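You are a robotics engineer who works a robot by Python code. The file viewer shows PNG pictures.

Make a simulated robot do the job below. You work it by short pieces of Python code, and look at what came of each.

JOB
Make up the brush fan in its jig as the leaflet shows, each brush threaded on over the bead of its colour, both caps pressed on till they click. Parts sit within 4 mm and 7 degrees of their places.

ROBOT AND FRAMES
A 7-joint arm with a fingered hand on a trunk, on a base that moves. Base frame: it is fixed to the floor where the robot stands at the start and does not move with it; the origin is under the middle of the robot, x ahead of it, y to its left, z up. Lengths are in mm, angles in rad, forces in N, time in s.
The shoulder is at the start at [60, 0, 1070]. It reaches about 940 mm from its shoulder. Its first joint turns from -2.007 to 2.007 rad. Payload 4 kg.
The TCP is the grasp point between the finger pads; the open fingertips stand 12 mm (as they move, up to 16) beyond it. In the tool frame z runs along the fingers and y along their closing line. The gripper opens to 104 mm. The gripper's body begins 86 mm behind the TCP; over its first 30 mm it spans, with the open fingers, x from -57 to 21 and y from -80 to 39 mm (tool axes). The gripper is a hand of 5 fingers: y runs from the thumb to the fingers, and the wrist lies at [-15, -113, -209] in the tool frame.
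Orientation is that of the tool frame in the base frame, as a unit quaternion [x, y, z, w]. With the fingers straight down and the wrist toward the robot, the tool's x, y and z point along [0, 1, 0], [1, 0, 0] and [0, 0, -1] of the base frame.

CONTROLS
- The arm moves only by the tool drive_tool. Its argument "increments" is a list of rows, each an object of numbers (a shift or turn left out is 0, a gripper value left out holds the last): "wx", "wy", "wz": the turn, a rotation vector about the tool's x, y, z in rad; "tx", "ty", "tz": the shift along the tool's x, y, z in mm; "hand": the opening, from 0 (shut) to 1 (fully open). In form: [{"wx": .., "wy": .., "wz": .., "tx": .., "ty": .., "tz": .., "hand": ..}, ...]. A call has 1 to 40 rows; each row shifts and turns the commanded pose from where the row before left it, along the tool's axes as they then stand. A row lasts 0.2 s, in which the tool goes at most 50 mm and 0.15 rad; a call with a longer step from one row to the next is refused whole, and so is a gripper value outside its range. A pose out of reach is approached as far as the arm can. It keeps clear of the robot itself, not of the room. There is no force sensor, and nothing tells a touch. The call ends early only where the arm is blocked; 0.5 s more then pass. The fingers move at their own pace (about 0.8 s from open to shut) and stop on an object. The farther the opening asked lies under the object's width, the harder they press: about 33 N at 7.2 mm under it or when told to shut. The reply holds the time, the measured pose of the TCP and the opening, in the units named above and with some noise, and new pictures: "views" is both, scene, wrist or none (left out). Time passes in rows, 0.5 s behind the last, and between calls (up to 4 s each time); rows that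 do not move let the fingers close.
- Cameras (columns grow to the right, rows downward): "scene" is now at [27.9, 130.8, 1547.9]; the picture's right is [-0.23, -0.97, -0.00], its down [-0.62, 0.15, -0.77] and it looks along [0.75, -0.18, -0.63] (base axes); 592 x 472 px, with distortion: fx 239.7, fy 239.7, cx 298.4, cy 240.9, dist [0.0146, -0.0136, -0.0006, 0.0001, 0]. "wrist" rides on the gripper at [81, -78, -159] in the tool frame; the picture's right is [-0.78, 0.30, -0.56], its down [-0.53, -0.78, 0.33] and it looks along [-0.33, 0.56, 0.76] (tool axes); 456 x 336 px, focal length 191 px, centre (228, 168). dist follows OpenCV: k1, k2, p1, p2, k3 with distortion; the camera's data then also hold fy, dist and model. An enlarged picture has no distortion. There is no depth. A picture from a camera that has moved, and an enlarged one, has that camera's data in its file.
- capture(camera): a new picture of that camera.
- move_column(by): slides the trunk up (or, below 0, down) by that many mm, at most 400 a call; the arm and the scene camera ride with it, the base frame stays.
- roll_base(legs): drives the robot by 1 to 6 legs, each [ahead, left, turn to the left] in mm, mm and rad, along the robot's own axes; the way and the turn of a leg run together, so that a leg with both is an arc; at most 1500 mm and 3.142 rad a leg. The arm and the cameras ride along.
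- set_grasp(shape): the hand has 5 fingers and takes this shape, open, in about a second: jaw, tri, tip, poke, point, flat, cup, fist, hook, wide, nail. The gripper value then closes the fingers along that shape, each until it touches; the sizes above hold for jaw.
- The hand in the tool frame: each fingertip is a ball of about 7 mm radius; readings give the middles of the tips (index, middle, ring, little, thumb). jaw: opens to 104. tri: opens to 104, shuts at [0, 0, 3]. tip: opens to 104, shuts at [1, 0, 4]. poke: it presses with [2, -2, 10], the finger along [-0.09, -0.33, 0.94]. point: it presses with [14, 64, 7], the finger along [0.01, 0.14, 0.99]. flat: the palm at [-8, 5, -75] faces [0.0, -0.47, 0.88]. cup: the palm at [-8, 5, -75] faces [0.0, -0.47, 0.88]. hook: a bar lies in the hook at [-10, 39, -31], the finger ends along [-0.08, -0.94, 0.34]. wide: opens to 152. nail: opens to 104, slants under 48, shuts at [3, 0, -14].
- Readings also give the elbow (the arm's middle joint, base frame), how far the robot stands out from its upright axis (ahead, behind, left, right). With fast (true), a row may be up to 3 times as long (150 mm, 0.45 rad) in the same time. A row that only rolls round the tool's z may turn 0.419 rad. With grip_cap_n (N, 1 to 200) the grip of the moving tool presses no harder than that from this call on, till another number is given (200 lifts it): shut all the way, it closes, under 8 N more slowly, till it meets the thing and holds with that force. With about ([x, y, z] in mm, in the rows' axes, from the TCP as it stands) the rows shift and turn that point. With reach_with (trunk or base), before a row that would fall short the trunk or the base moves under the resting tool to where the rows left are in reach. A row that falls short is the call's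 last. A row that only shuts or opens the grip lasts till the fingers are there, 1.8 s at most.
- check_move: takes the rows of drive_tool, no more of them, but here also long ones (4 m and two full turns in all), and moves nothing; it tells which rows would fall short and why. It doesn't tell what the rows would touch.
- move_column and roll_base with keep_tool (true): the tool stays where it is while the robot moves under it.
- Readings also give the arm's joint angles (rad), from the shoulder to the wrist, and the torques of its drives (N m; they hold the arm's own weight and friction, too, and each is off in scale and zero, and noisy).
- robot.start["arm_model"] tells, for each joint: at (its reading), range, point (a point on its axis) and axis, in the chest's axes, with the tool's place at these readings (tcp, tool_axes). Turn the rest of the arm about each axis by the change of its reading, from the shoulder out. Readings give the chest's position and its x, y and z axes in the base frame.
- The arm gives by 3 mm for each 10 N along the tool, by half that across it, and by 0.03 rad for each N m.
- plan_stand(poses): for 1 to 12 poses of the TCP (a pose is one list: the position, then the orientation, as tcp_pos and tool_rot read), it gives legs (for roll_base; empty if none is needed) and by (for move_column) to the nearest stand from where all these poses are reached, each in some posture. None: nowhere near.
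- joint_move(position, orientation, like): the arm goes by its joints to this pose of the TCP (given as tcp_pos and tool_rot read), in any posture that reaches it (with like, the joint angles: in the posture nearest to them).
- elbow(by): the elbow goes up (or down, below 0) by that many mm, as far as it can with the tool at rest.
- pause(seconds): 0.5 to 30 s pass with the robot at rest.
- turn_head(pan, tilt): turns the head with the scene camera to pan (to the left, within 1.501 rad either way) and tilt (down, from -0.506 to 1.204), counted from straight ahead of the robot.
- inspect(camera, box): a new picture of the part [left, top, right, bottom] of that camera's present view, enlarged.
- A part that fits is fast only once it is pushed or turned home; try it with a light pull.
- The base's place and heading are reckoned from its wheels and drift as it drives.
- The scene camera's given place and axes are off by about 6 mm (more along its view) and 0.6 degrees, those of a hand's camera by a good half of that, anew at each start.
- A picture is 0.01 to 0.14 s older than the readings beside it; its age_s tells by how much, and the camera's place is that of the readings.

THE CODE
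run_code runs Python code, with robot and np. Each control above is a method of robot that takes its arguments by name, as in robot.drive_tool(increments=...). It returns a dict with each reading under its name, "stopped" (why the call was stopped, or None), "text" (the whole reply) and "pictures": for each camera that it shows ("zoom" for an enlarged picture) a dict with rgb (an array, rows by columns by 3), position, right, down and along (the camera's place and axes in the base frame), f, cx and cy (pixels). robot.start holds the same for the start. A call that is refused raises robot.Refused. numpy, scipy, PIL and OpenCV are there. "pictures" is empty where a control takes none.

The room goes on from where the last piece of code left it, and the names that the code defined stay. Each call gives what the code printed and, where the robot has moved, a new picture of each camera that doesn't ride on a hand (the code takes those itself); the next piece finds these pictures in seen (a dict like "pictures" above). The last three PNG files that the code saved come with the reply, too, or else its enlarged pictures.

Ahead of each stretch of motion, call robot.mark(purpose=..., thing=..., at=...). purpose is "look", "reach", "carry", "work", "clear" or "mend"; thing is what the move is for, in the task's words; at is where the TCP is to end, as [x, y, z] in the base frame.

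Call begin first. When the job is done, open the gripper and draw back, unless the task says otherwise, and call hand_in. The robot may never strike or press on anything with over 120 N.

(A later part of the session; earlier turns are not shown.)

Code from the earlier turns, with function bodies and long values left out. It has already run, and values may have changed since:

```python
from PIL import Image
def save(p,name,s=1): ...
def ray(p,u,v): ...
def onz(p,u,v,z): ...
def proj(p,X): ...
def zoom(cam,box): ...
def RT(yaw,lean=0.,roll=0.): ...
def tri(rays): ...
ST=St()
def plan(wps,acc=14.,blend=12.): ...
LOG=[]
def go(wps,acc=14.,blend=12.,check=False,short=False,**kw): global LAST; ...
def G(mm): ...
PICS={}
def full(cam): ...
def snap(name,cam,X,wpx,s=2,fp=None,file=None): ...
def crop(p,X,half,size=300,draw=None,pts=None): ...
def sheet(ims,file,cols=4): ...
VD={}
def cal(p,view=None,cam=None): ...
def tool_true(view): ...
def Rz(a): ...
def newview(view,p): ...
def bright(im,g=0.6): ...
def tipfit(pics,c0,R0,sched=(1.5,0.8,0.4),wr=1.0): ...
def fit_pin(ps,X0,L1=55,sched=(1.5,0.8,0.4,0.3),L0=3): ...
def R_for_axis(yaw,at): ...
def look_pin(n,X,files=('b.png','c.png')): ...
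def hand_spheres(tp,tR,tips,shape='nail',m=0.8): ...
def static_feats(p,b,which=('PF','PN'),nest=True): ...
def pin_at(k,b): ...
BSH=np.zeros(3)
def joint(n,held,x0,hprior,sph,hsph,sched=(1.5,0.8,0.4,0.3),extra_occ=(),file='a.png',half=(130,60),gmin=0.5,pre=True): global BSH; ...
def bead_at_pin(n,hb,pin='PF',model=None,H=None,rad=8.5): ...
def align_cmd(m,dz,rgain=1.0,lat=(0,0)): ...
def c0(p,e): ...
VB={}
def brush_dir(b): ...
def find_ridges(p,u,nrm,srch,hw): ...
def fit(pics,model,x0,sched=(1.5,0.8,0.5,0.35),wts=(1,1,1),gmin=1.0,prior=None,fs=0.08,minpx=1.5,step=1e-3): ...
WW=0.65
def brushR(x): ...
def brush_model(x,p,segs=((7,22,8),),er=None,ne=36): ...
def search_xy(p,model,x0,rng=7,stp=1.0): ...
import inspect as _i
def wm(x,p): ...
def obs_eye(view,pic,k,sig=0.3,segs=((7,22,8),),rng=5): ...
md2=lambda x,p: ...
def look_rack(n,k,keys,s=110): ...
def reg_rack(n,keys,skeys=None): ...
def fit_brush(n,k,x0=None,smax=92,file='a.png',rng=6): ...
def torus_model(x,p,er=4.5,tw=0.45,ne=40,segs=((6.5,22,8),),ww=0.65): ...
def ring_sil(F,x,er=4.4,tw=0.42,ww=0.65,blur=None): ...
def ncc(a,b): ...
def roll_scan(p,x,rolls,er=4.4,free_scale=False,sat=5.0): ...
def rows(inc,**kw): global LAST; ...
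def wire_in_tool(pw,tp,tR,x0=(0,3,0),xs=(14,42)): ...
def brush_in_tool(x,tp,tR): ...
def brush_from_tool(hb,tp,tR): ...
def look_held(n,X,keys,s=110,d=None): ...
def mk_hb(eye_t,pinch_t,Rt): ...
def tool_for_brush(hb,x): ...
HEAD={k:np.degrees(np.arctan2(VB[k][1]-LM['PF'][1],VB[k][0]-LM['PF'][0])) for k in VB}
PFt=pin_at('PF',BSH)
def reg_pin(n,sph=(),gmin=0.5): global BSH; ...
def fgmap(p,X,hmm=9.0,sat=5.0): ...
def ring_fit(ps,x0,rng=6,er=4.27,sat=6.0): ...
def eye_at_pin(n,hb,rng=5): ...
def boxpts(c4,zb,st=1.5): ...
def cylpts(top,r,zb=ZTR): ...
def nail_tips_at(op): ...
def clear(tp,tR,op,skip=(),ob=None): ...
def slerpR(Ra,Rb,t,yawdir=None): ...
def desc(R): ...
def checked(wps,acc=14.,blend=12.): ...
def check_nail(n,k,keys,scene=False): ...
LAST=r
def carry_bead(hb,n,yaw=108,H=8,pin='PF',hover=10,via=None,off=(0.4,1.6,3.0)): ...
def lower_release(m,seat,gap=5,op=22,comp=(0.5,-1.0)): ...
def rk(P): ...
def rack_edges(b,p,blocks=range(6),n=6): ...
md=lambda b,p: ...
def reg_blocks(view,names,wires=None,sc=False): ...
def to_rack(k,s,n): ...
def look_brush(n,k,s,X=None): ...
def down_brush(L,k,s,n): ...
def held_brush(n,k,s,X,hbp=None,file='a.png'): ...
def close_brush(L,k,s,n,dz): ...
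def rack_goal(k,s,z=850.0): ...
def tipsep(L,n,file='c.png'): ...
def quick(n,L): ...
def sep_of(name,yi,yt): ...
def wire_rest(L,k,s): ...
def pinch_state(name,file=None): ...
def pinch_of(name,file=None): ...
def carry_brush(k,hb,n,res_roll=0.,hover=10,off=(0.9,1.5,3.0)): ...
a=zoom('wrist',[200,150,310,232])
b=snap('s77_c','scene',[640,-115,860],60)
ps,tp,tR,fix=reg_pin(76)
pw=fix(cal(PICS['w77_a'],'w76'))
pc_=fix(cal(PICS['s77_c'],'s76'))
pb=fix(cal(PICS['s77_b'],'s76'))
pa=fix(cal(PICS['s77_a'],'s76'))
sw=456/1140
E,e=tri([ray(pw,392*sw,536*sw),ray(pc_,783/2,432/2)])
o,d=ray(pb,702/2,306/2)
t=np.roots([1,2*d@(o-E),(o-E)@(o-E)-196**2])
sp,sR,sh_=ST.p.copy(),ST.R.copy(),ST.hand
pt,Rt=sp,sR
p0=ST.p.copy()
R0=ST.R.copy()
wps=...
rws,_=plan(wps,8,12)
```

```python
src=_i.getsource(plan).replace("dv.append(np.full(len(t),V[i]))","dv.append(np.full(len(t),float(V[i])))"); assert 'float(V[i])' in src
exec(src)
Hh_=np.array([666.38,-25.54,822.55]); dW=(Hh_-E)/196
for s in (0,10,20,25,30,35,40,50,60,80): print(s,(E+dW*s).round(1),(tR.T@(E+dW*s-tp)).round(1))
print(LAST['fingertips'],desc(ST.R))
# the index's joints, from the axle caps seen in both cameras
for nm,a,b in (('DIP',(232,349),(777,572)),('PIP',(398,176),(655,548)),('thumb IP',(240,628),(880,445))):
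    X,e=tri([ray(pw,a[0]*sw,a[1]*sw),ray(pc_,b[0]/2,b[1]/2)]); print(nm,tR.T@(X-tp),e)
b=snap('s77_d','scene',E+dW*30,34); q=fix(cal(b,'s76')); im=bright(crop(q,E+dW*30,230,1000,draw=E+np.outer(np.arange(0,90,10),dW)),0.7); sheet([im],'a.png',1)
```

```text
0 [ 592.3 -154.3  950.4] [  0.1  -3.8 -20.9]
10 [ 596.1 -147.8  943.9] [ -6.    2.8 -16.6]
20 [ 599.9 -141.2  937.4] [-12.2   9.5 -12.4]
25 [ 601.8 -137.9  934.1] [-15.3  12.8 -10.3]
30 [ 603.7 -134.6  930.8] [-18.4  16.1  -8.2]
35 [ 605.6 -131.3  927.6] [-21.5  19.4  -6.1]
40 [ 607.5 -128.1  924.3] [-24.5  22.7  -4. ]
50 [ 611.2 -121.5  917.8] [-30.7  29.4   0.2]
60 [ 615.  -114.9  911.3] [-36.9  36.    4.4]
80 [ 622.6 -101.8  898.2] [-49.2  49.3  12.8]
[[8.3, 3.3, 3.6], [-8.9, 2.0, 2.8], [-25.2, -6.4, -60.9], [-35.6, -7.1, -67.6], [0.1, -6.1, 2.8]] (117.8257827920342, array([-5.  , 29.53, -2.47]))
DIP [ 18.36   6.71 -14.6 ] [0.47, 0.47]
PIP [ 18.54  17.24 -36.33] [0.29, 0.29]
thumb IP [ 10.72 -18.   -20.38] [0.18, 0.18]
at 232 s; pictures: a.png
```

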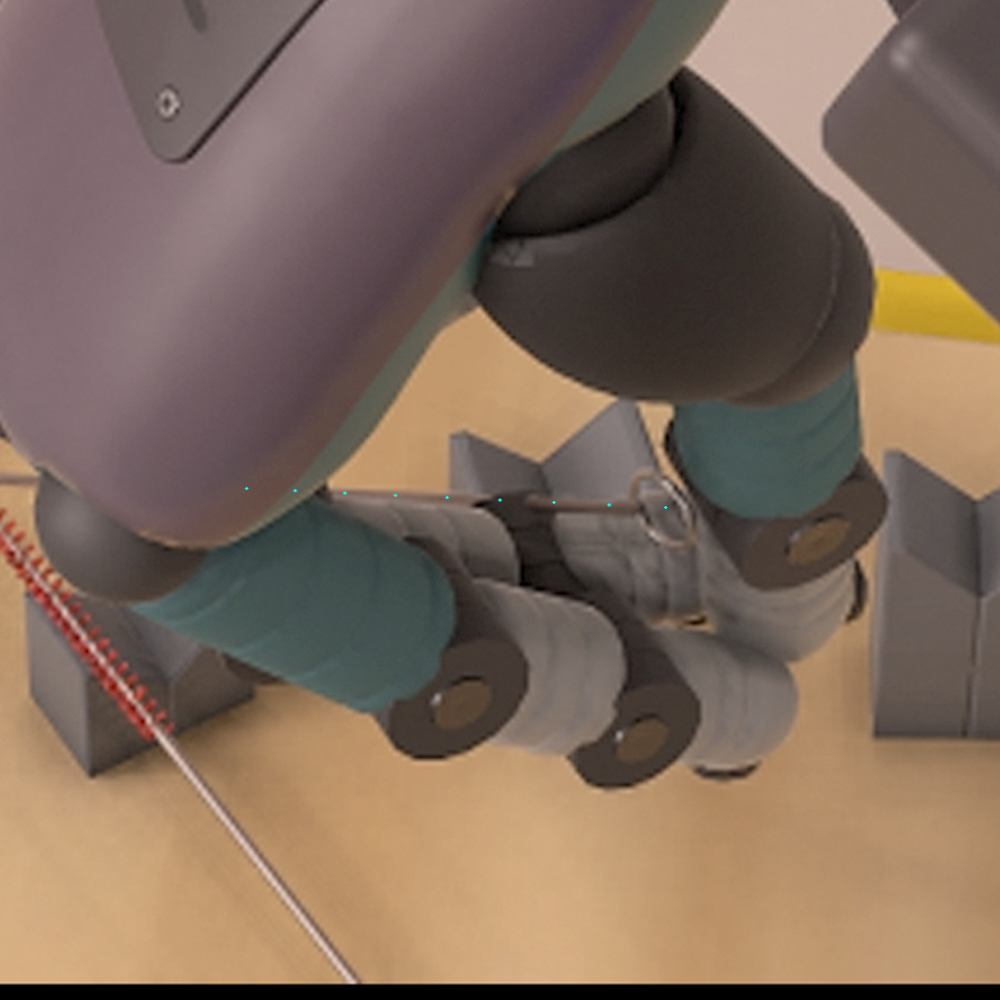

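```python
S0=E+dW*25; offc=tp-ST.p; relS=tp-S0; R0=ST.R.copy(); h0=np.degrees(np.arctan2(dW[1],dW[0])); e0=np.degrees(np.arcsin(-dW[2])); print(h0,e0,tp)
def lay(h,el,piv=Hh_,rad=171.):
    Z=Rz(np.radians(h-h0)); a,e=np.radians(h),np.radians(el)
    S=piv-rad*np.array([np.cos(a)*np.cos(e),np.sin(a)*np.cos(e),-np.sin(e)]); return dict(p=S+Z@relS-offc,R=Z@R0,v=8.)
wps=[lay(h0-7,e0),lay(h0-14,e0-1),lay(40,e0-4,rad=170.5),lay(38,32,rad=170),lay(38,26,rad=169.5)]
for w in wps: print(w['p'])
robot.mark(purpose='mend',thing='orange brush',at=[round(float(v),1) for v in wps[-1]['p']])
if checked(wps,acc=3,blend=4):
    go(wps,acc=3,blend=4)
    snap('s78_a','scene',[590,-90,860],90,file='a.png',s=2)
    a=zoom('wrist',[200,150,310,232]); a['cam']='wrist'; PICS['w78_a']=a; Image.fromarray(bright(a['rgb'])).resize((1140,840),Image.LANCZOS).save('b.png')
```

```text
60.108893249843234 40.713810035958645 [ 596.89 -159.48  930.33]
[ 580.97 -151.89  929.55]
[ 565.1  -141.96  927.27]
[ 549.55 -133.85  919.94]
[ 540.01 -134.32  908.1 ]
[ 533.57 -139.35  892.31]
20 rows: every row is in reach
t 236.2 tcp [ 530.8 -136.1  893.7] err [-2.77  3.25  1.39] rot err(mrad) [ 2. 12. 10.] gap 0.0 stopped None
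   tips [8.3, 3.3, 3.6] [0.1, -6.1, 2.8] q [0.021, 0.84, 1.012, 1.717, -0.803, 0.916, -0.442] chest [124.7, -423.0, 1069.8]
at 236 s; pictures: scene, a.png, b.png
```

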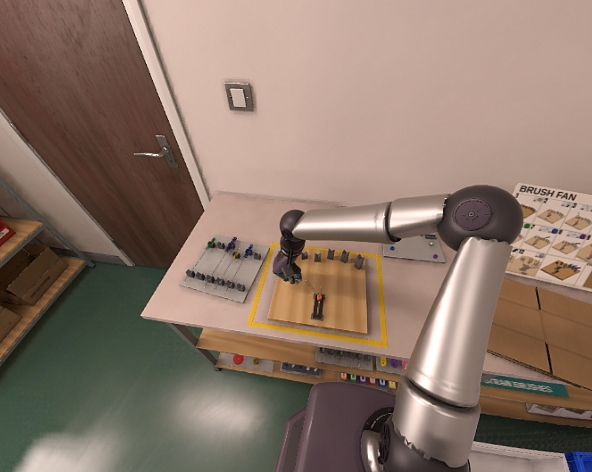

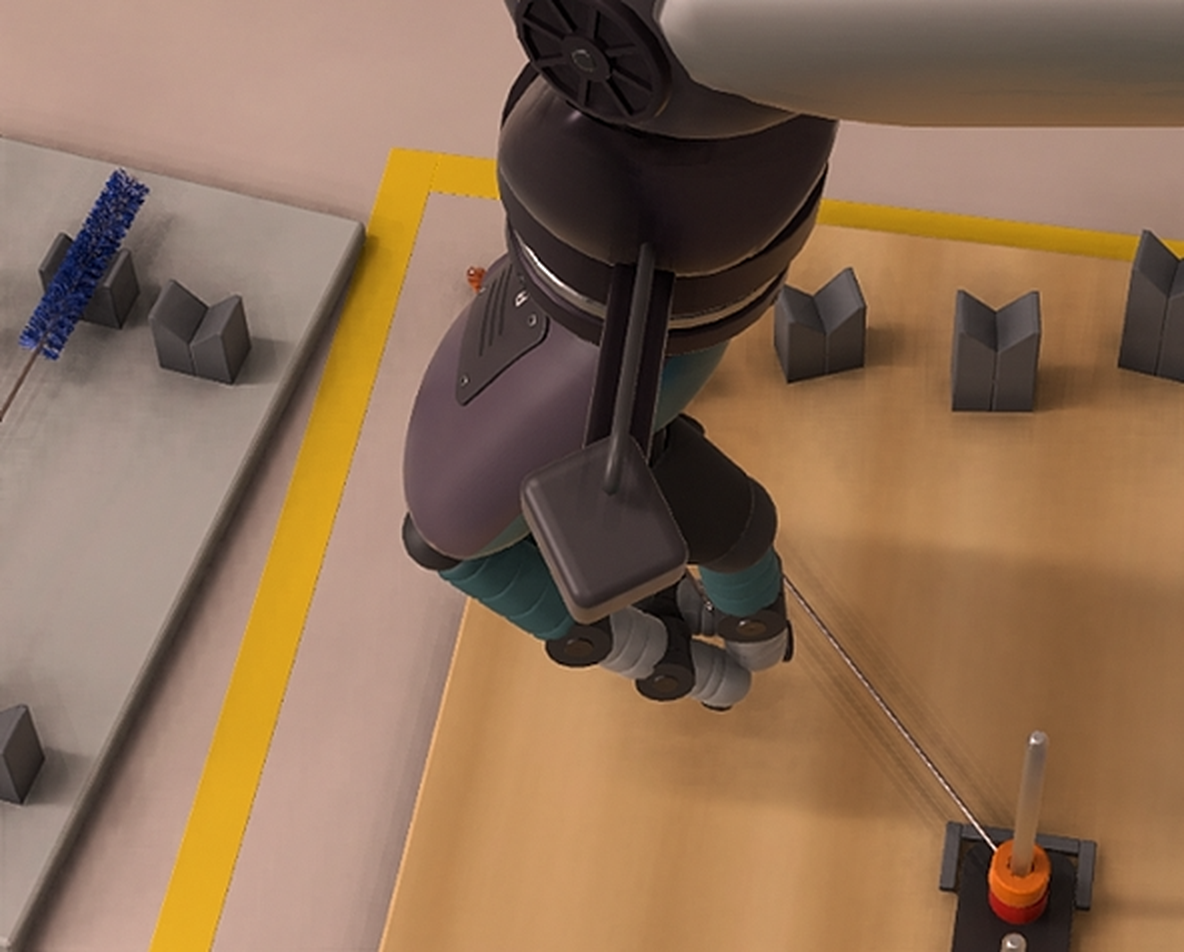

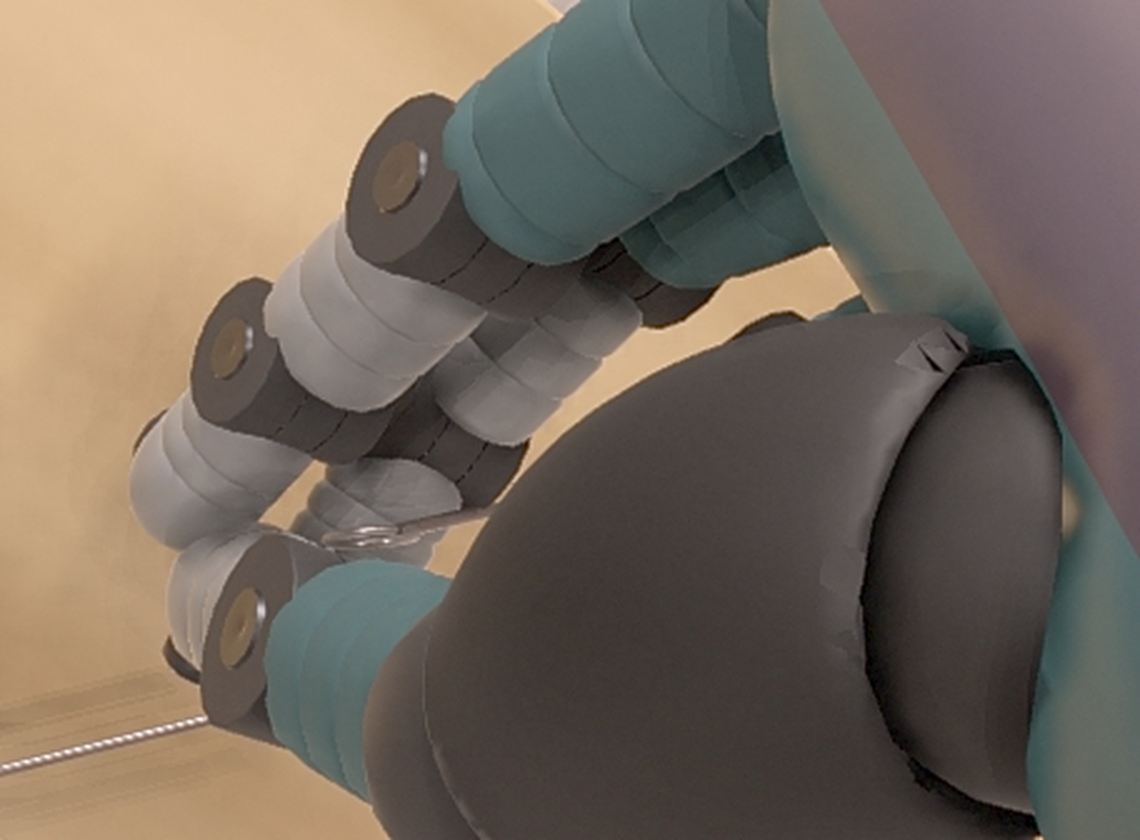

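```python
newview('s78',PICS['s78_a']); newview('w78',PICS['w78_a']); pa=cal(PICS['s78_a'],'s78'); pw=cal(PICS['w78_a'],'w78'); tp,tR=tool_true('w78')
E2,e=tri([ray(pw,362*sw,538*sw),ray(pa,715/2,604/2)]); print(E2,e,tR.T@(E2-tp))
for z in (-5,-10,-15):
    o,d=ray(pw,362*sw,538*sw); ot,dt=tR.T@(o-tp),tR.T@d; Et=ot+dt*(z-ot[2])/dt[2]; Ew=tp+tR@Et
    o,d=ray(pa,475/2,271/2); t=max(np.roots([1,2*d@(o-Ew),(o-Ew)@(o-Ew)-196**2])); T=o+d*t; v=T-Ew
    print(Et,Ew,'tip',T,'heading',np.degrees(np.arctan2(v[1],v[0])),'slope',np.degrees(np.arcsin(-v[2]/196)))
b=snap('s78_d','scene',tp+[0,0,10],30,file='a.png')
```

```text
[ 539.73 -131.49  892.88] [0.52, 0.52] [-9.02  4.89 -0.81]
[-6.16  2.9  -5.  ] [ 536.6  -131.64  897.33] tip [677.36 -20.19 818.72] heading 38.371320092826316 slope 23.644710611831194
[ -3.32   0.25 -10.  ] [ 533.45 -131.98  902.81] tip [674.26 -21.51 822.92] heading 38.11436670855427 slope 24.054275163379813
[ -0.48  -2.4  -15.  ] [ 530.3  -132.31  908.29] tip [671.16 -22.83 827.13] heading 37.85656938966105 slope 24.461330123483748
at 236 s; pictures: a.png
```

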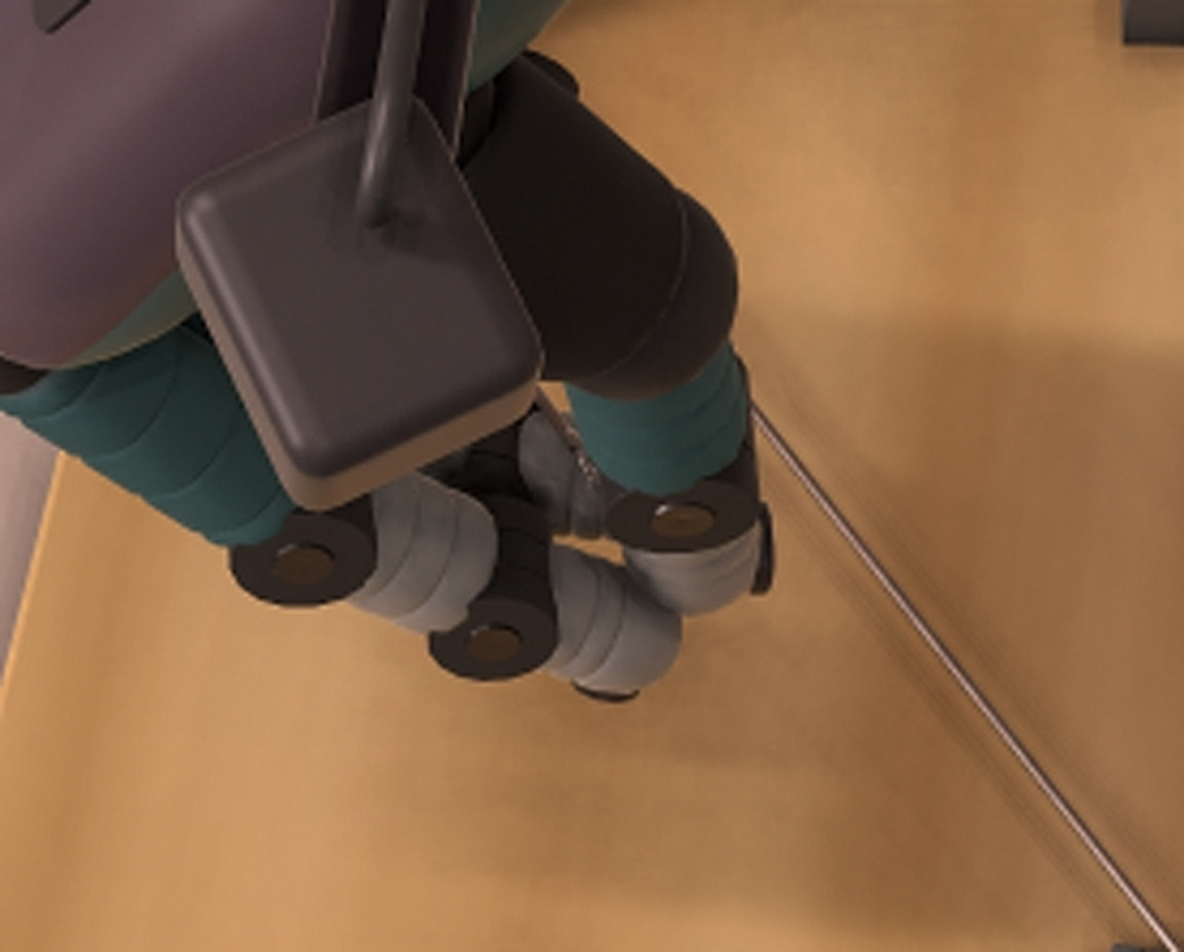

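```python
u=np.array([-np.cos(np.radians(38)),-np.sin(np.radians(38)),0]); p0=ST.p.copy()
wps=[dict(p=p0+u*8+[0,0,-13],v=7.),dict(p=p0+u*14+[0,0,-26],v=7.),dict(p=p0+u*19+[0,0,-36.5],v=5.)]
robot.mark(purpose='mend',thing='orange brush',at=[round(float(v),1) for v in wps[-1]['p']])
go(wps,acc=3,blend=3)
snap('s79_a','scene',[590,-90,850],90,file='a.png',s=2)
a=zoom('wrist',[200,150,310,232]); a['cam']='wrist'; PICS['w79_a']=a; Image.fromarray(bright(a['rgb'])).resize((1140,840),Image.LANCZOS).save('b.png')
```

```text
t 238.2 tcp [ 517.2 -148.1  856.2] err [-1.39  2.95  0.39] rot err(mrad) [ 2. 12. 10.] gap 0.0 stopped None
   tips [8.3, 3.3, 3.6] [0.1, -6.1, 2.8] q [0.009, 0.859, 0.949, 1.801, -0.859, 0.81, -0.389] chest [124.7, -423.0, 1069.8]
at 239 s; pictures: scene, a.png, b.png
```

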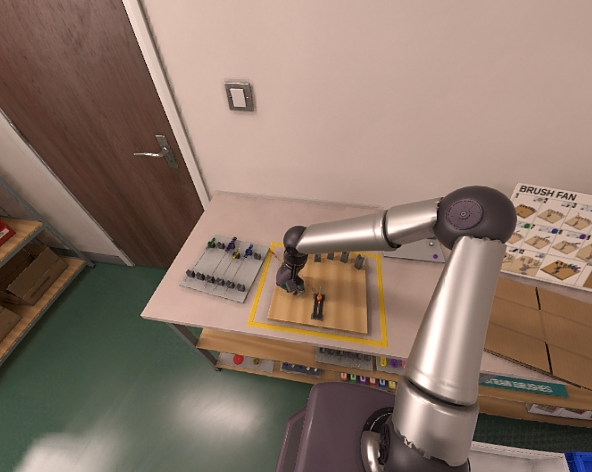

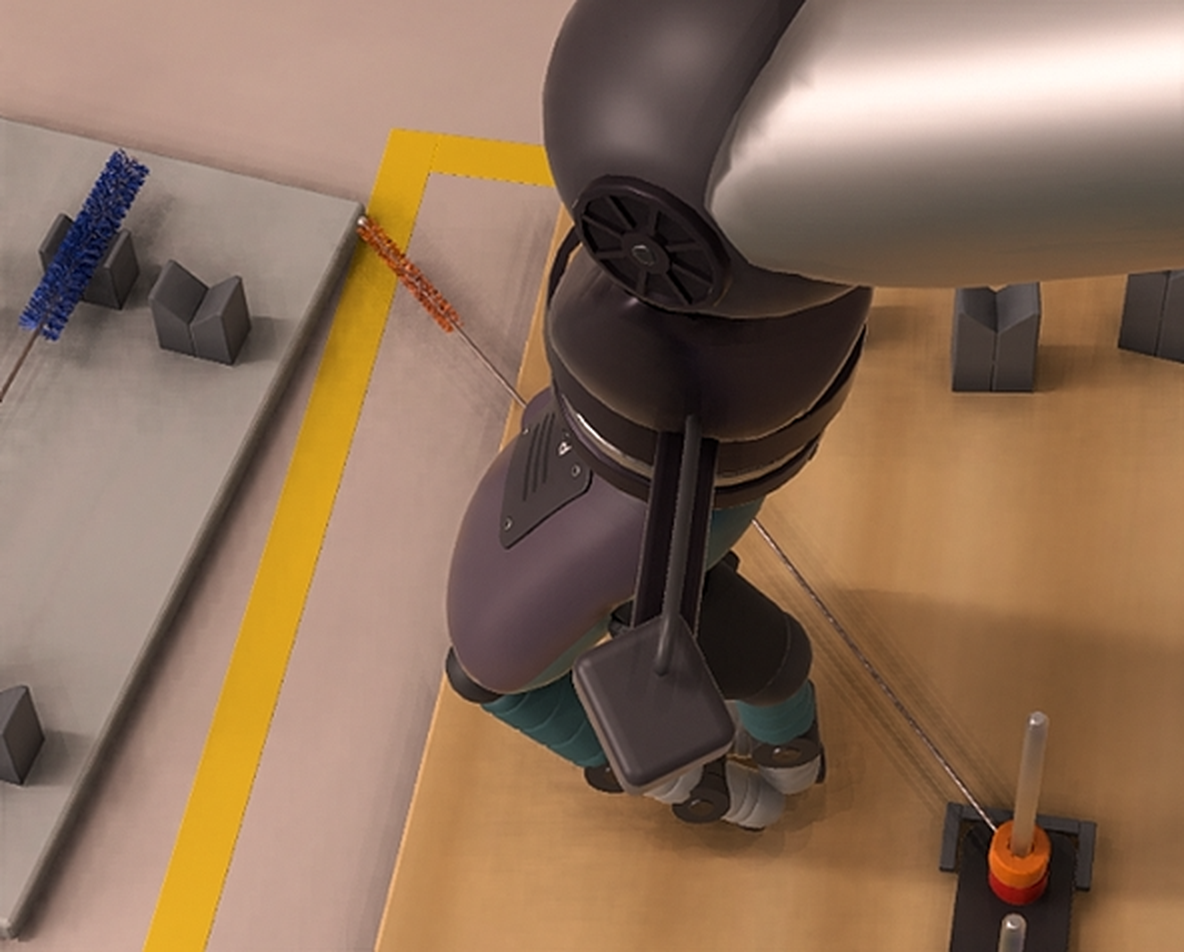

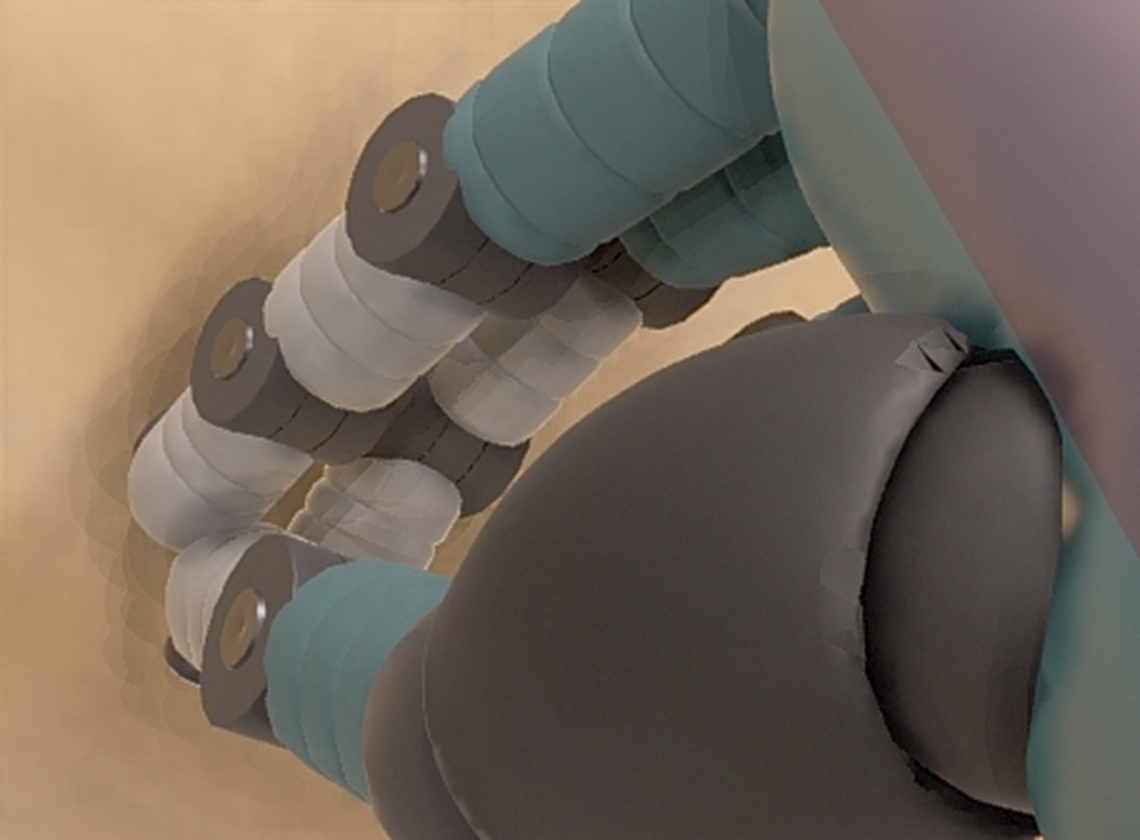

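```python
p0=ST.p.copy(); R0=ST.R.copy(); Rn=RT(130)
wps=[dict(p=p0+[-3,-2,35],v=20.),dict(p=[560,-115,925],R=slerpR(R0,Rn,0.5)),dict(p=[625,-55,920],R=Rn,v=25.)]
robot.mark(purpose='mend',thing='orange brush',at=[625,-55,920])
if checked(wps):
    go(wps)
    snap('s80_a','scene',[615,-60,840],80,file='a.png',s=2)
    fw=full('wrist'); fw['cam']='wrist'; PICS['w80_full']=fw; save(fw,'b.png',2)
    snap('w80_a','wrist',[590,-75,840],150,file='c.png')
```

```text
12 rows: every row is in reach
t 241.5 tcp [623.9 -52.2 921.1] err [-1.1  2.8  1.1] rot err(mrad) [-1.  8.  4.] gap 0.0 stopped None
   tips [8.3, 3.3, 3.6] [0.1, -6.1, 2.8] q [0.014, 1.306, 1.314, 1.065, -0.576, 1.319, -1.377] chest [125.2, -422.9, 1070.2]
at 242 s; pictures: scene, a.png, b.png, c.png
```

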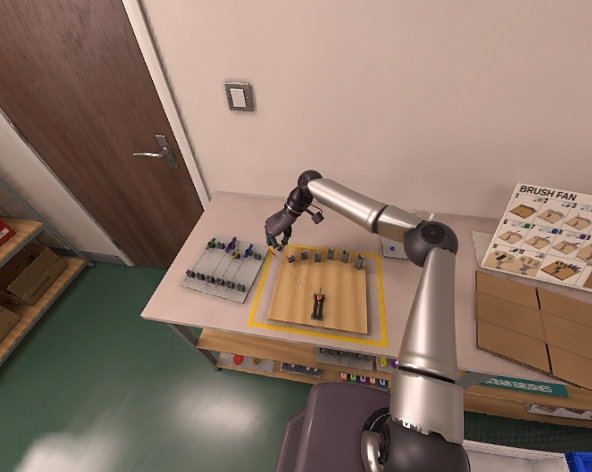

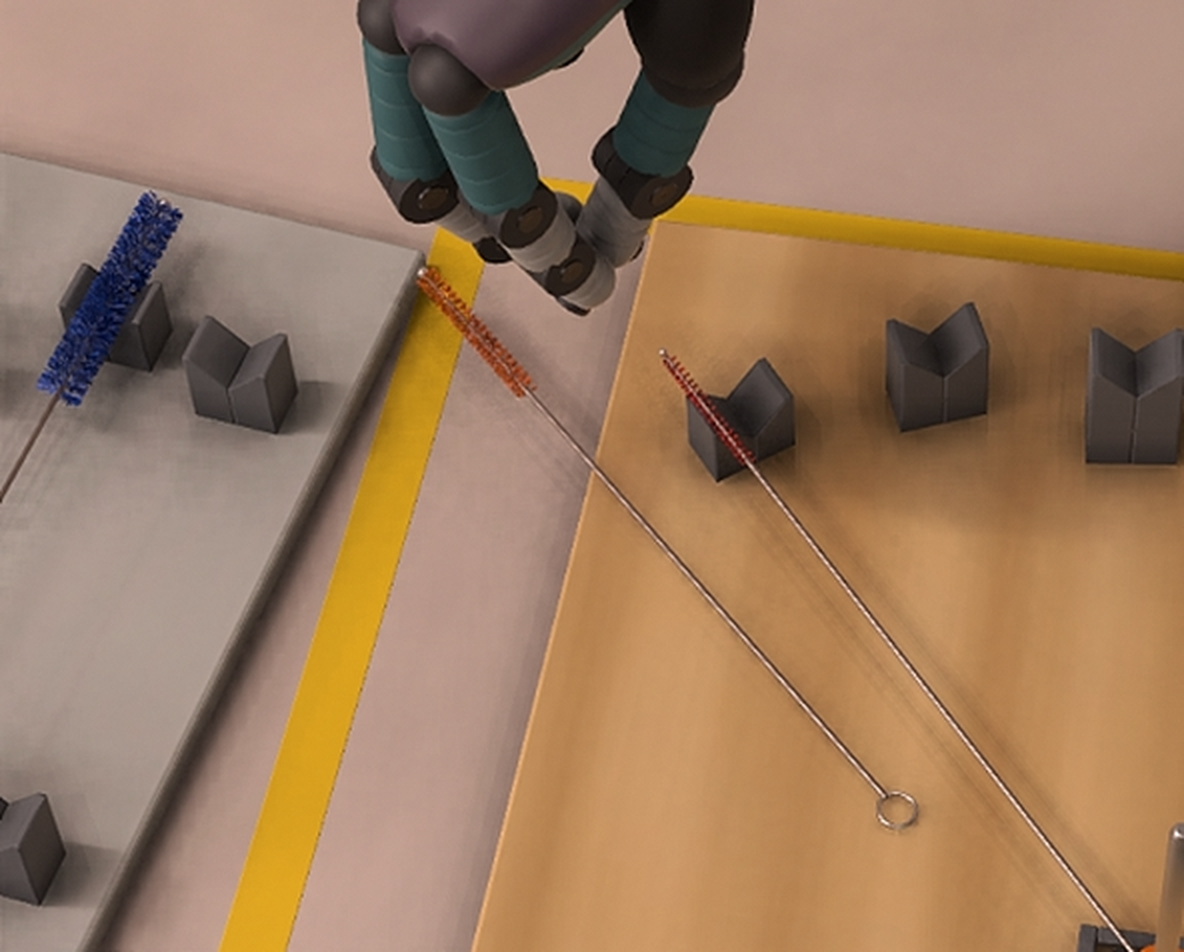

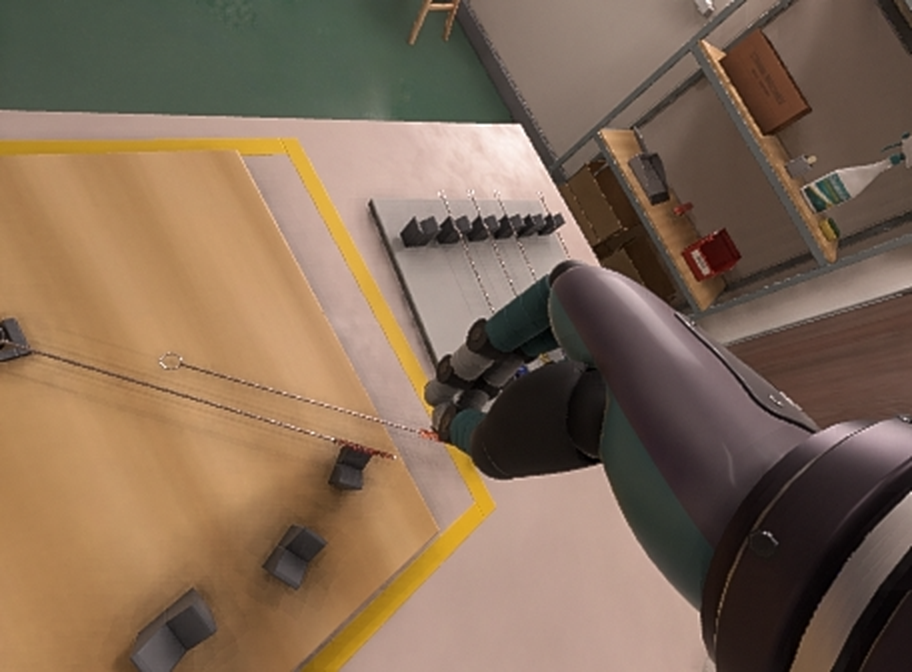

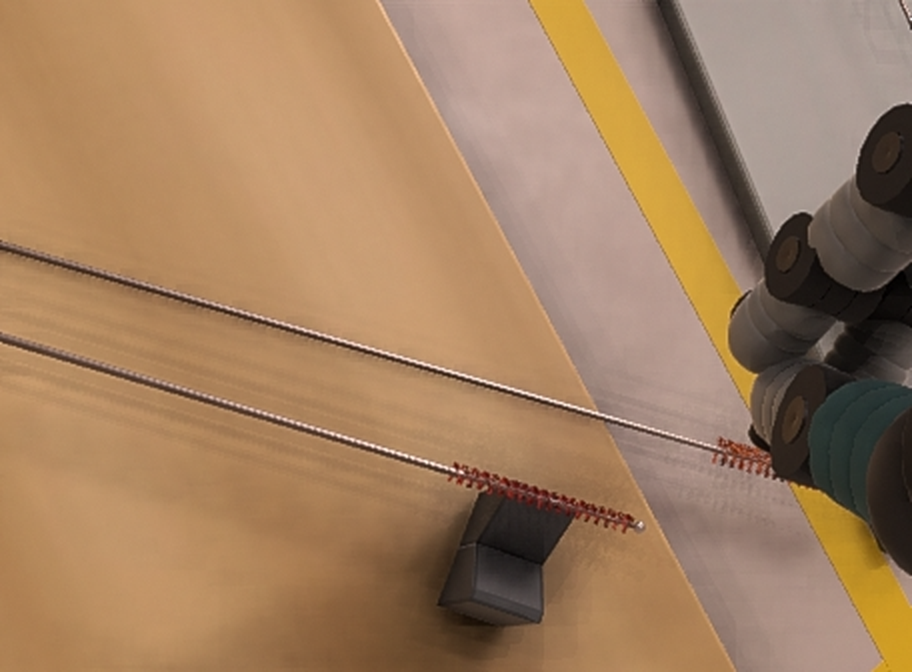

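```python
newview('s80',PICS['s80_a']); newview('w80',PICS['w80_a']); newview('s56',PICS['s56_j'])
pa=cal(PICS['s80_a'],'s80'); pw=cal(PICS['w80_a'],'w80'); pf=cal(PICS['w80_full'],'w80'); p56=cal(PICS['s56_j'],'s56')
def T2(a,b,pw_=None): 
    X,e=tri([ray(pw_ or pw,a[0]/2,a[1]/2),ray(pa,b[0]/2,b[1]/2)]); return X,e
rt,e=T2((640,526),(662,353)); print('red tip',rt,e,'heading',np.degrees(np.arctan2(*(rt-PFt)[1::-1])),'r',np.hypot(*(rt-PFt)[:2]))
print('red tip earlier',onz(p56,272/1.5,213/1.5,852.9),'now',onz(pa,331,176.5,852.9))
ez=cal(snap('w80_e','wrist',[545,-143,842],76),'w80'); es=cal(snap('s80_e','scene',[545,-143,842],45),'s80')
X,e=T2((170,361),(897,810),pf); print('orange eye',X,e)
xo=ring_fit([ez,es],np.r_[X,np.radians(42),0,0],rng=4)
X2,e=T2((718,450),(527,390)); print('orange head start',X2,e,np.linalg.norm(X2-xo[:3]))
print('tip at z',[onz(pa,423/2,272/2,z) for z in (830,835,840)])
a=cal(snap('w80_v','wrist',VB['red']+[5,5,5],60),'w80'); b=cal(snap('s80_v','scene',VB['red']+[5,5,5],30),'s80')
ax=np.array([np.cos(np.radians(46.3)),np.sin(np.radians(46.3)),0]); Ln=np.r_[PFt[:2],852.9]+np.outer(np.arange(150,201,5),ax)
sheet([bright(crop(a,VB['red']+[5,5,5],130,500,draw=Ln),0.8),bright(crop(b,VB['red']+[5,5,5],110,500,draw=Ln),0.8),bright(crop(p56,VB['red']+[5,5,5],40,500,draw=Ln),0.8)],'a.png',3)
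```

```text
red tip [639.38 -63.74 862.18] [0.95, 0.95] heading 48.88083626378821 r 198.79666007480796
red tip earlier [646.5 -62.6 852.9] now [645.55 -62.18 852.9 ]
orange eye [ 544.18 -147.86  840.18] [0.44, 0.44]
ring [ 544.3  -147.26  838.61] roll 9.2 ncc [np.float64(0.74), np.float64(0.61)] rays [0.52, 0.52]
orange head start [635.19 -29.22 840.93] [0.93, 0.93] 149.00120172135883
tip at z [array([671.39,  11.36, 830.  ]), array([667.7 ,   9.55, 835.  ]), array([664.  ,   7.74, 840.  ])]
at 242 s; pictures: a.png
```

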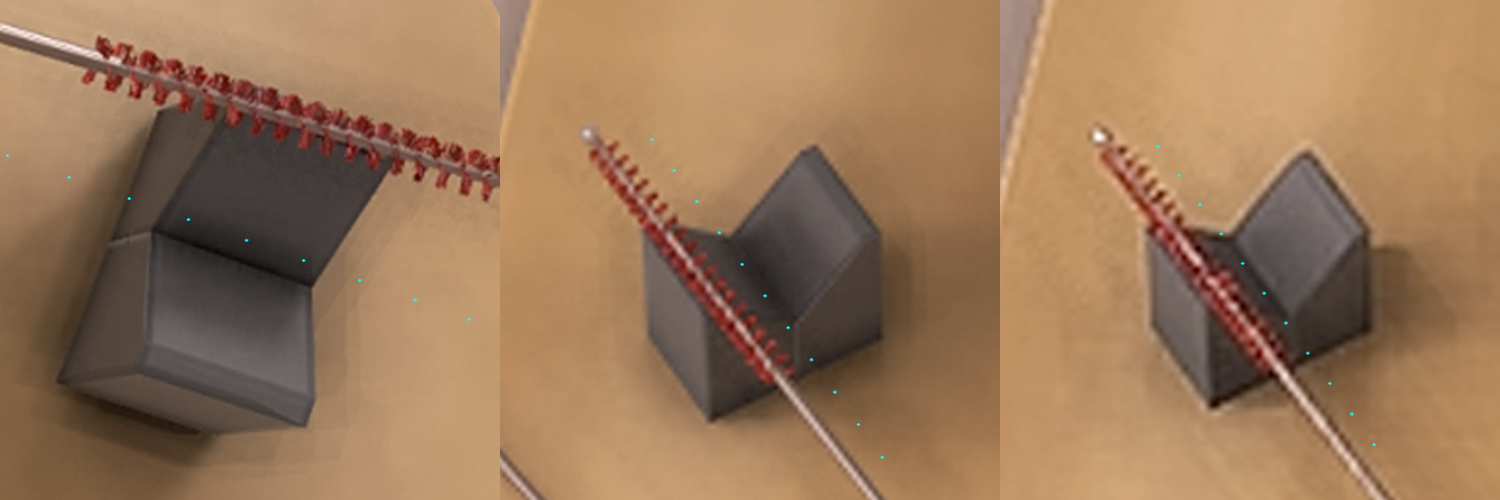

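```python
def jf(k,r,lat,z):
    h=np.radians(HEAD[k]); P=pin_at('PF',BSH); return np.array([P[0]+r*np.cos(h)-lat*np.sin(h),P[1]+r*np.sin(h)+lat*np.cos(h),z])
def in_jf(k,X):
    h=np.radians(HEAD[k]); v=np.array(X)-pin_at('PF',BSH); return np.array([v[0]*np.cos(h)+v[1]*np.sin(h),-v[0]*np.sin(h)+v[1]*np.cos(h),X[2]])
print('red V bottom, near and far', [in_jf('red',tri([ray(a,*(proj(a,VB['red']+[5,5,5])+(np.array(u)-250)*130/250)),ray(b,*(proj(b,VB['red']+[5,5,5])+(np.array(v)-250)*110/250))])[0]) for u,v in (((154,231),(297,325)),((313,286),(235,238)))])
r=robot.set_grasp(shape='tip'); LAST=r; ST.hand=1.0
Rr_=RT(HEAD['red']+90); g=jf('red',135,6,857.3); off=np.array([-1.0,3.2,1.5])
robot.mark(purpose='mend',thing='red brush',at=[round(float(v),1) for v in g])
go([dict(p=g-off+[0,0,35],R=Rr_,hand=G(20),v=14.),dict(p=g-off+[0,0,10],hand=G(16),v=12.),dict(p=g-off,v=6.)],blend=3)
look_pin(81,np.r_[PFt[:2],880],files=(None,None)); ps,tp,tR,fix=reg_pin(81); print(in_jf('red',tp),LAST['fingertips'])
snap('w81_p','wrist',tp+tR@[-10,0,0],130,file='b.png'); snap('s81_h','scene',jf('red',160,0,855),50,file='c.png',s=1.5)
```

```text
red V bottom, near and far [array([173.55,  -0.42, 849.84]), array([187.16,  -0.45, 850.23])]
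t 244.9 tcp [ 597.3 -114.5  856.2] err [-1.65  1.92  0.4 ] rot err(mrad) [ 4. 10.  9.] gap 17.3 stopped None
   tips [1.6, 14.8, 3.1] [0.6, -15.8, 2.3] q [0.178, 1.386, 1.304, 1.279, -0.644, 1.271, -1.499] chest [125.2, -423.2, 1070.3]
reg [ -0.47   0.96   1.07   0.04 -17.86   1.53   0.12  -0.11  -0.36  -0.32  -0.29   0.02] [(20, 152), (113, 152), (82, 152), (137, 152)] tool-cmd [-0.99  1.43 -1.95]
[134.22   4.31 853.85] [[1.6, 14.8, 3.1], [-9.2, -4.2, -46.5], [-24.4, -6.8, -54.2], [-35.7, -7.9, -62.2], [0.6, -15.8, 2.3]]
at 245 s; pictures: scene, b.png, c.png
```

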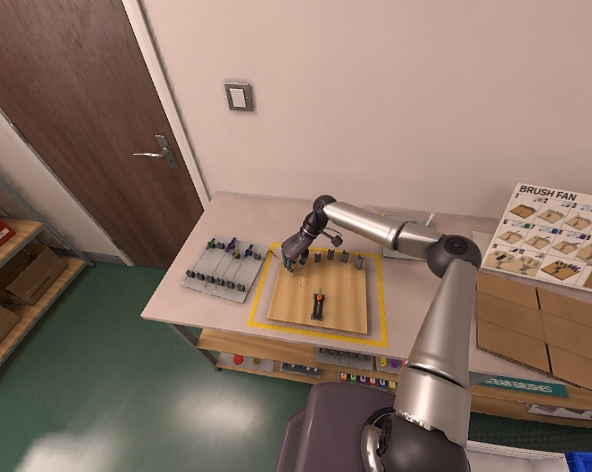

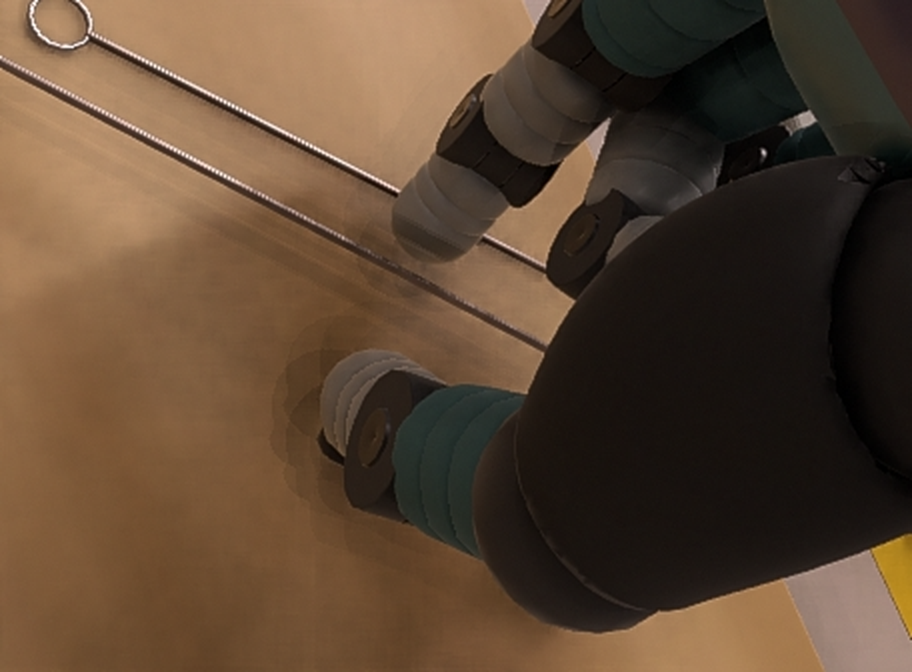

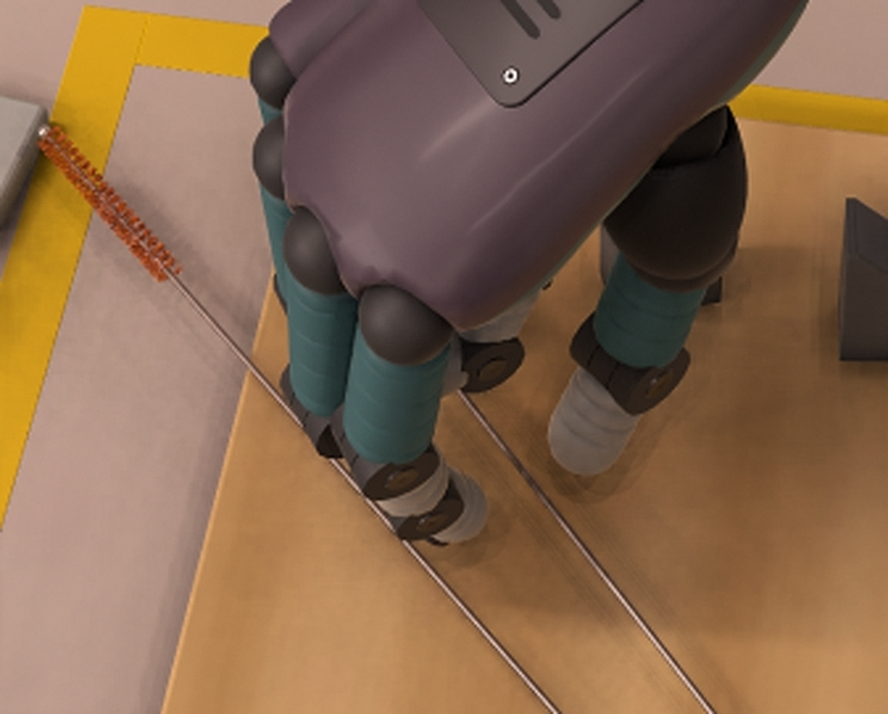

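```python
print(BSH); VD['w81']=np.zeros(6); tp,tR=tool_true('w81'); print('by readings',in_jf('red',tp))
pw=cal(PICS['w81_p'],'w81'); psn=fix(cal(PICS['s81_h'],'s81')); ft=np.array(LAST['fingertips']); ims=[]
for j,ax,R0 in ((0,[0.2,-0.6,0.8],6.8),(4,[0.2,0.6,0.8],7.85)):
    c=tp+tR@ft[j]
    for p in (pw,psn): p['_ax']=tR@np.array(ax); p['_th']=0.1
    x,inf,md=tipfit([pw,psn],c,R0); print(j,in_jf('red',x[:3]),x[3],'tool',tR.T@(x[:3]-tp),inf['per']); ims+=[bright(crop(p,c,h,350,draw=md(x,p)[0])) for p,h in ((pw,50),(psn,50))]
def wm(x,p):
    s=np.linspace(85,120,16); X=np.array([jf('red',r,x[0]*r/135,852.9+(x[1]-852.9)*r/135) for r in s]); return X,np.tile((X[-1]-X[0])/35,(16,1)),np.ones(16),np.full(16,WW)
x,inf=fit([pw,psn],wm,[6,859],sched=(2,1,0.5),gmin=0.4); print('wire at r=135',x,inf['per']); sheet(ims,'a.png',4)
```

```text
[-0.32 -0.29  0.02]
by readings [135.41   4.66 856.52]
0 [134.3   19.84 852.58] 6.886024944432044 tool [ 0.97 15.14  4.12] [(9, 23), (23, 23)]
4 [135.22 -10.95 853.36] 7.70319178789181 tool [  0.34 -15.64   2.99] [(16, 23), (14, 23)]
wire at r=135 [  5.65 858.85] [(9, 16), (12, 16)]
at 245 s; pictures: a.png
```

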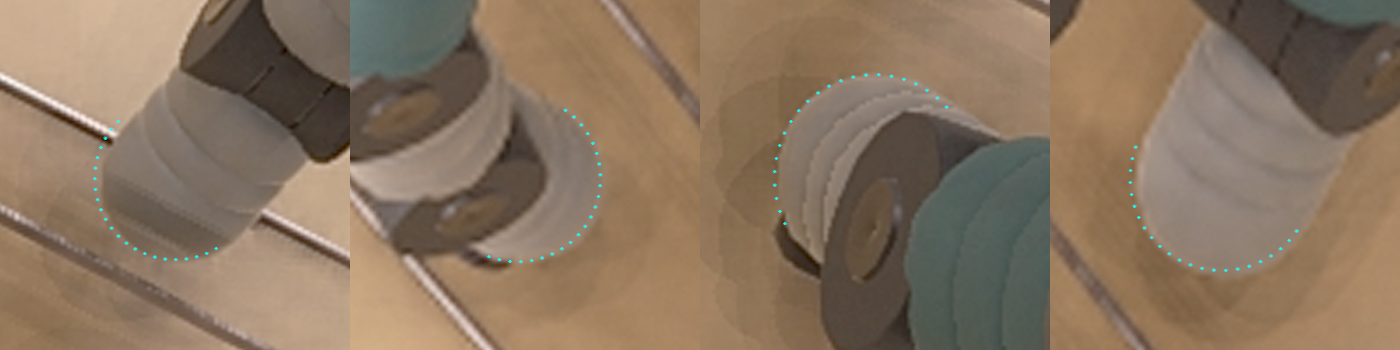

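```python
lat=np.array([-np.sin(np.radians(HEAD['red'])),np.cos(np.radians(HEAD['red'])),0])
go([dict(p=ST.p-lat*5,v=5.),dict(p=ST.p-lat*12.6,v=2.5)],blend=0)
a=snap('w82_p','wrist',jf('red',125,0,853),130,file='b.png'); newview('w82',a); b=snap('s82_h','scene',jf('red',140,0,855),50,file='c.png',s=1.5); newview('s82',b)
pw=cal(a,'w82'); psn=fix(cal(b,'s82')); x,inf=fit([pw,psn],wm,[0.5,854],sched=(2.5,1.5,0.7,0.4),gmin=0.4); print('wire at r=135',x,inf['per'])
```

```text
t 246.4 tcp [ 605.3 -122.4  857.2] err [-2.77  2.72  1.4 ] rot err(mrad) [3. 8. 9.] gap 16.8 stopped None
   tips [-0.3, 15.0, 4.4] [0.6, -15.8, 2.3] q [0.188, 1.389, 1.302, 1.258, -0.642, 1.292, -1.524] chest [125.2, -423.3, 1070.3]
wire at r=135 [ -1.2  853.14] [(16, 16), (12, 16)]
at 246 s; pictures: scene, b.png, c.png
```

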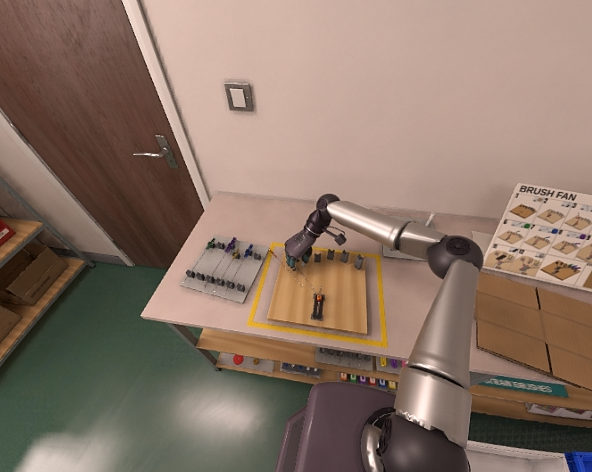

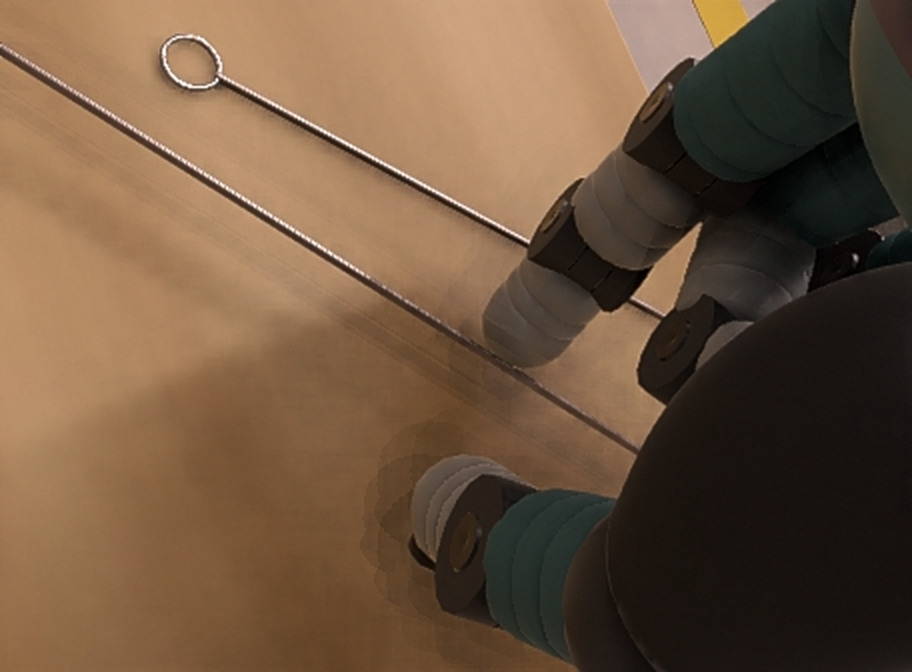

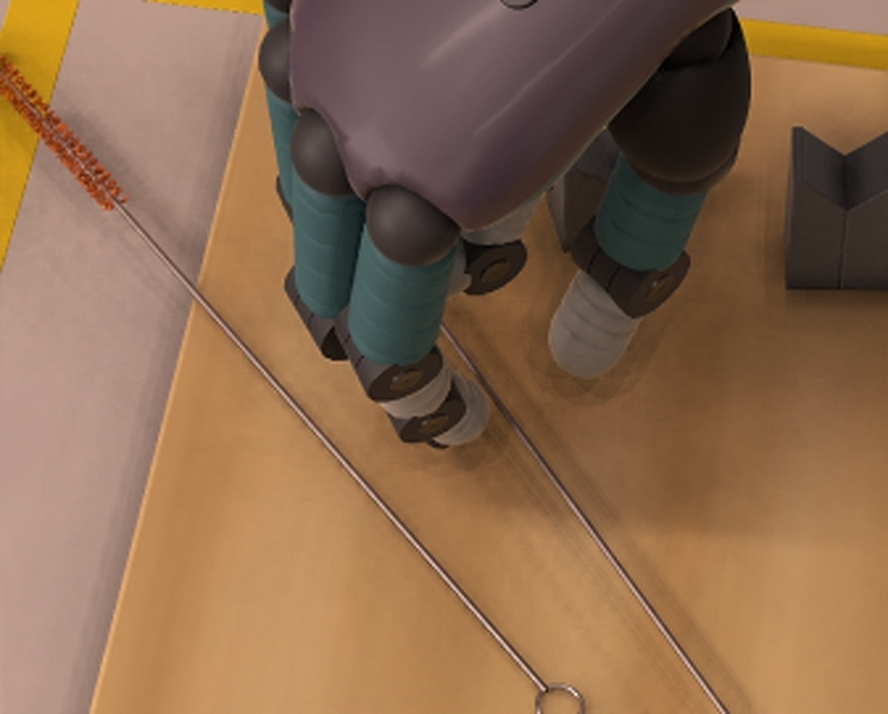

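```python
EO=np.array([544.3,-147.4,840.5]); hO=52.45; dO=np.array([np.cos(np.radians(hO)),np.sin(np.radians(hO)),0]); PINCH=np.array([0.6,0.3,3.4])
Rg=RT(hO+90,0,12); g=EO+dO*156+[0,0,0.2]-Rg@PINCH; off=np.array([-2.0,2.5,1.0]); R0=ST.R.copy()
robot.mark(purpose='mend',thing='orange brush',at=[round(float(v),1) for v in g])
wps=[dict(p=ST.p+lat*5+[0,0,3],v=10.),dict(p=ST.p+lat*8+[0,0,30],v=20.),dict(p=g-off+[-6,-14,48],R=Rg,v=25.),dict(p=g-off+[0,0,22],v=14.),dict(p=g-off+[0,0,3],v=7.)]
if checked(wps,blend=4):
    go(wps,blend=4)
    def look_head(n,G_,E_):
        wv,sv='w%d'%n,'s%d'%n; fw=full('wrist'); fs=full('scene')
        a=snap(wv+'_g','wrist',G_,76,fp=fw,file='b.png'); newview(wv,a); snap(wv+'_e','wrist',E_,76,fp=fw); snap(wv+'_m','wrist',(G_+E_)/2,190,fp=fw)
        b=snap(sv+'_g','scene',G_,45,fp=fs,file='c.png',s=1.5); newview(sv,b); snap(sv+'_e','scene',E_,45,fp=fs); snap(sv+'_m','scene',(G_+E_)/2,98,fp=fs)
    look_head(83,EO+dO*150,EO); save(PICS['s83_m'],'a.png',1.5)
```

```text
11 rows: every row is in reach
t 249.1 tcp [638.  -22.5 845.8] err [-3.41  2.99 -0.29] rot err(mrad) [2. 8. 5.] gap 16.8 stopped None
   tips [-0.3, 15.0, 4.4] [0.6, -15.8, 2.3] q [-0.211, 1.396, 1.203, 0.859, -0.745, 1.389, -1.552] chest [124.6, -422.0, 1068.2]
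at 249 s; pictures: scene, b.png, c.png, a.png
```

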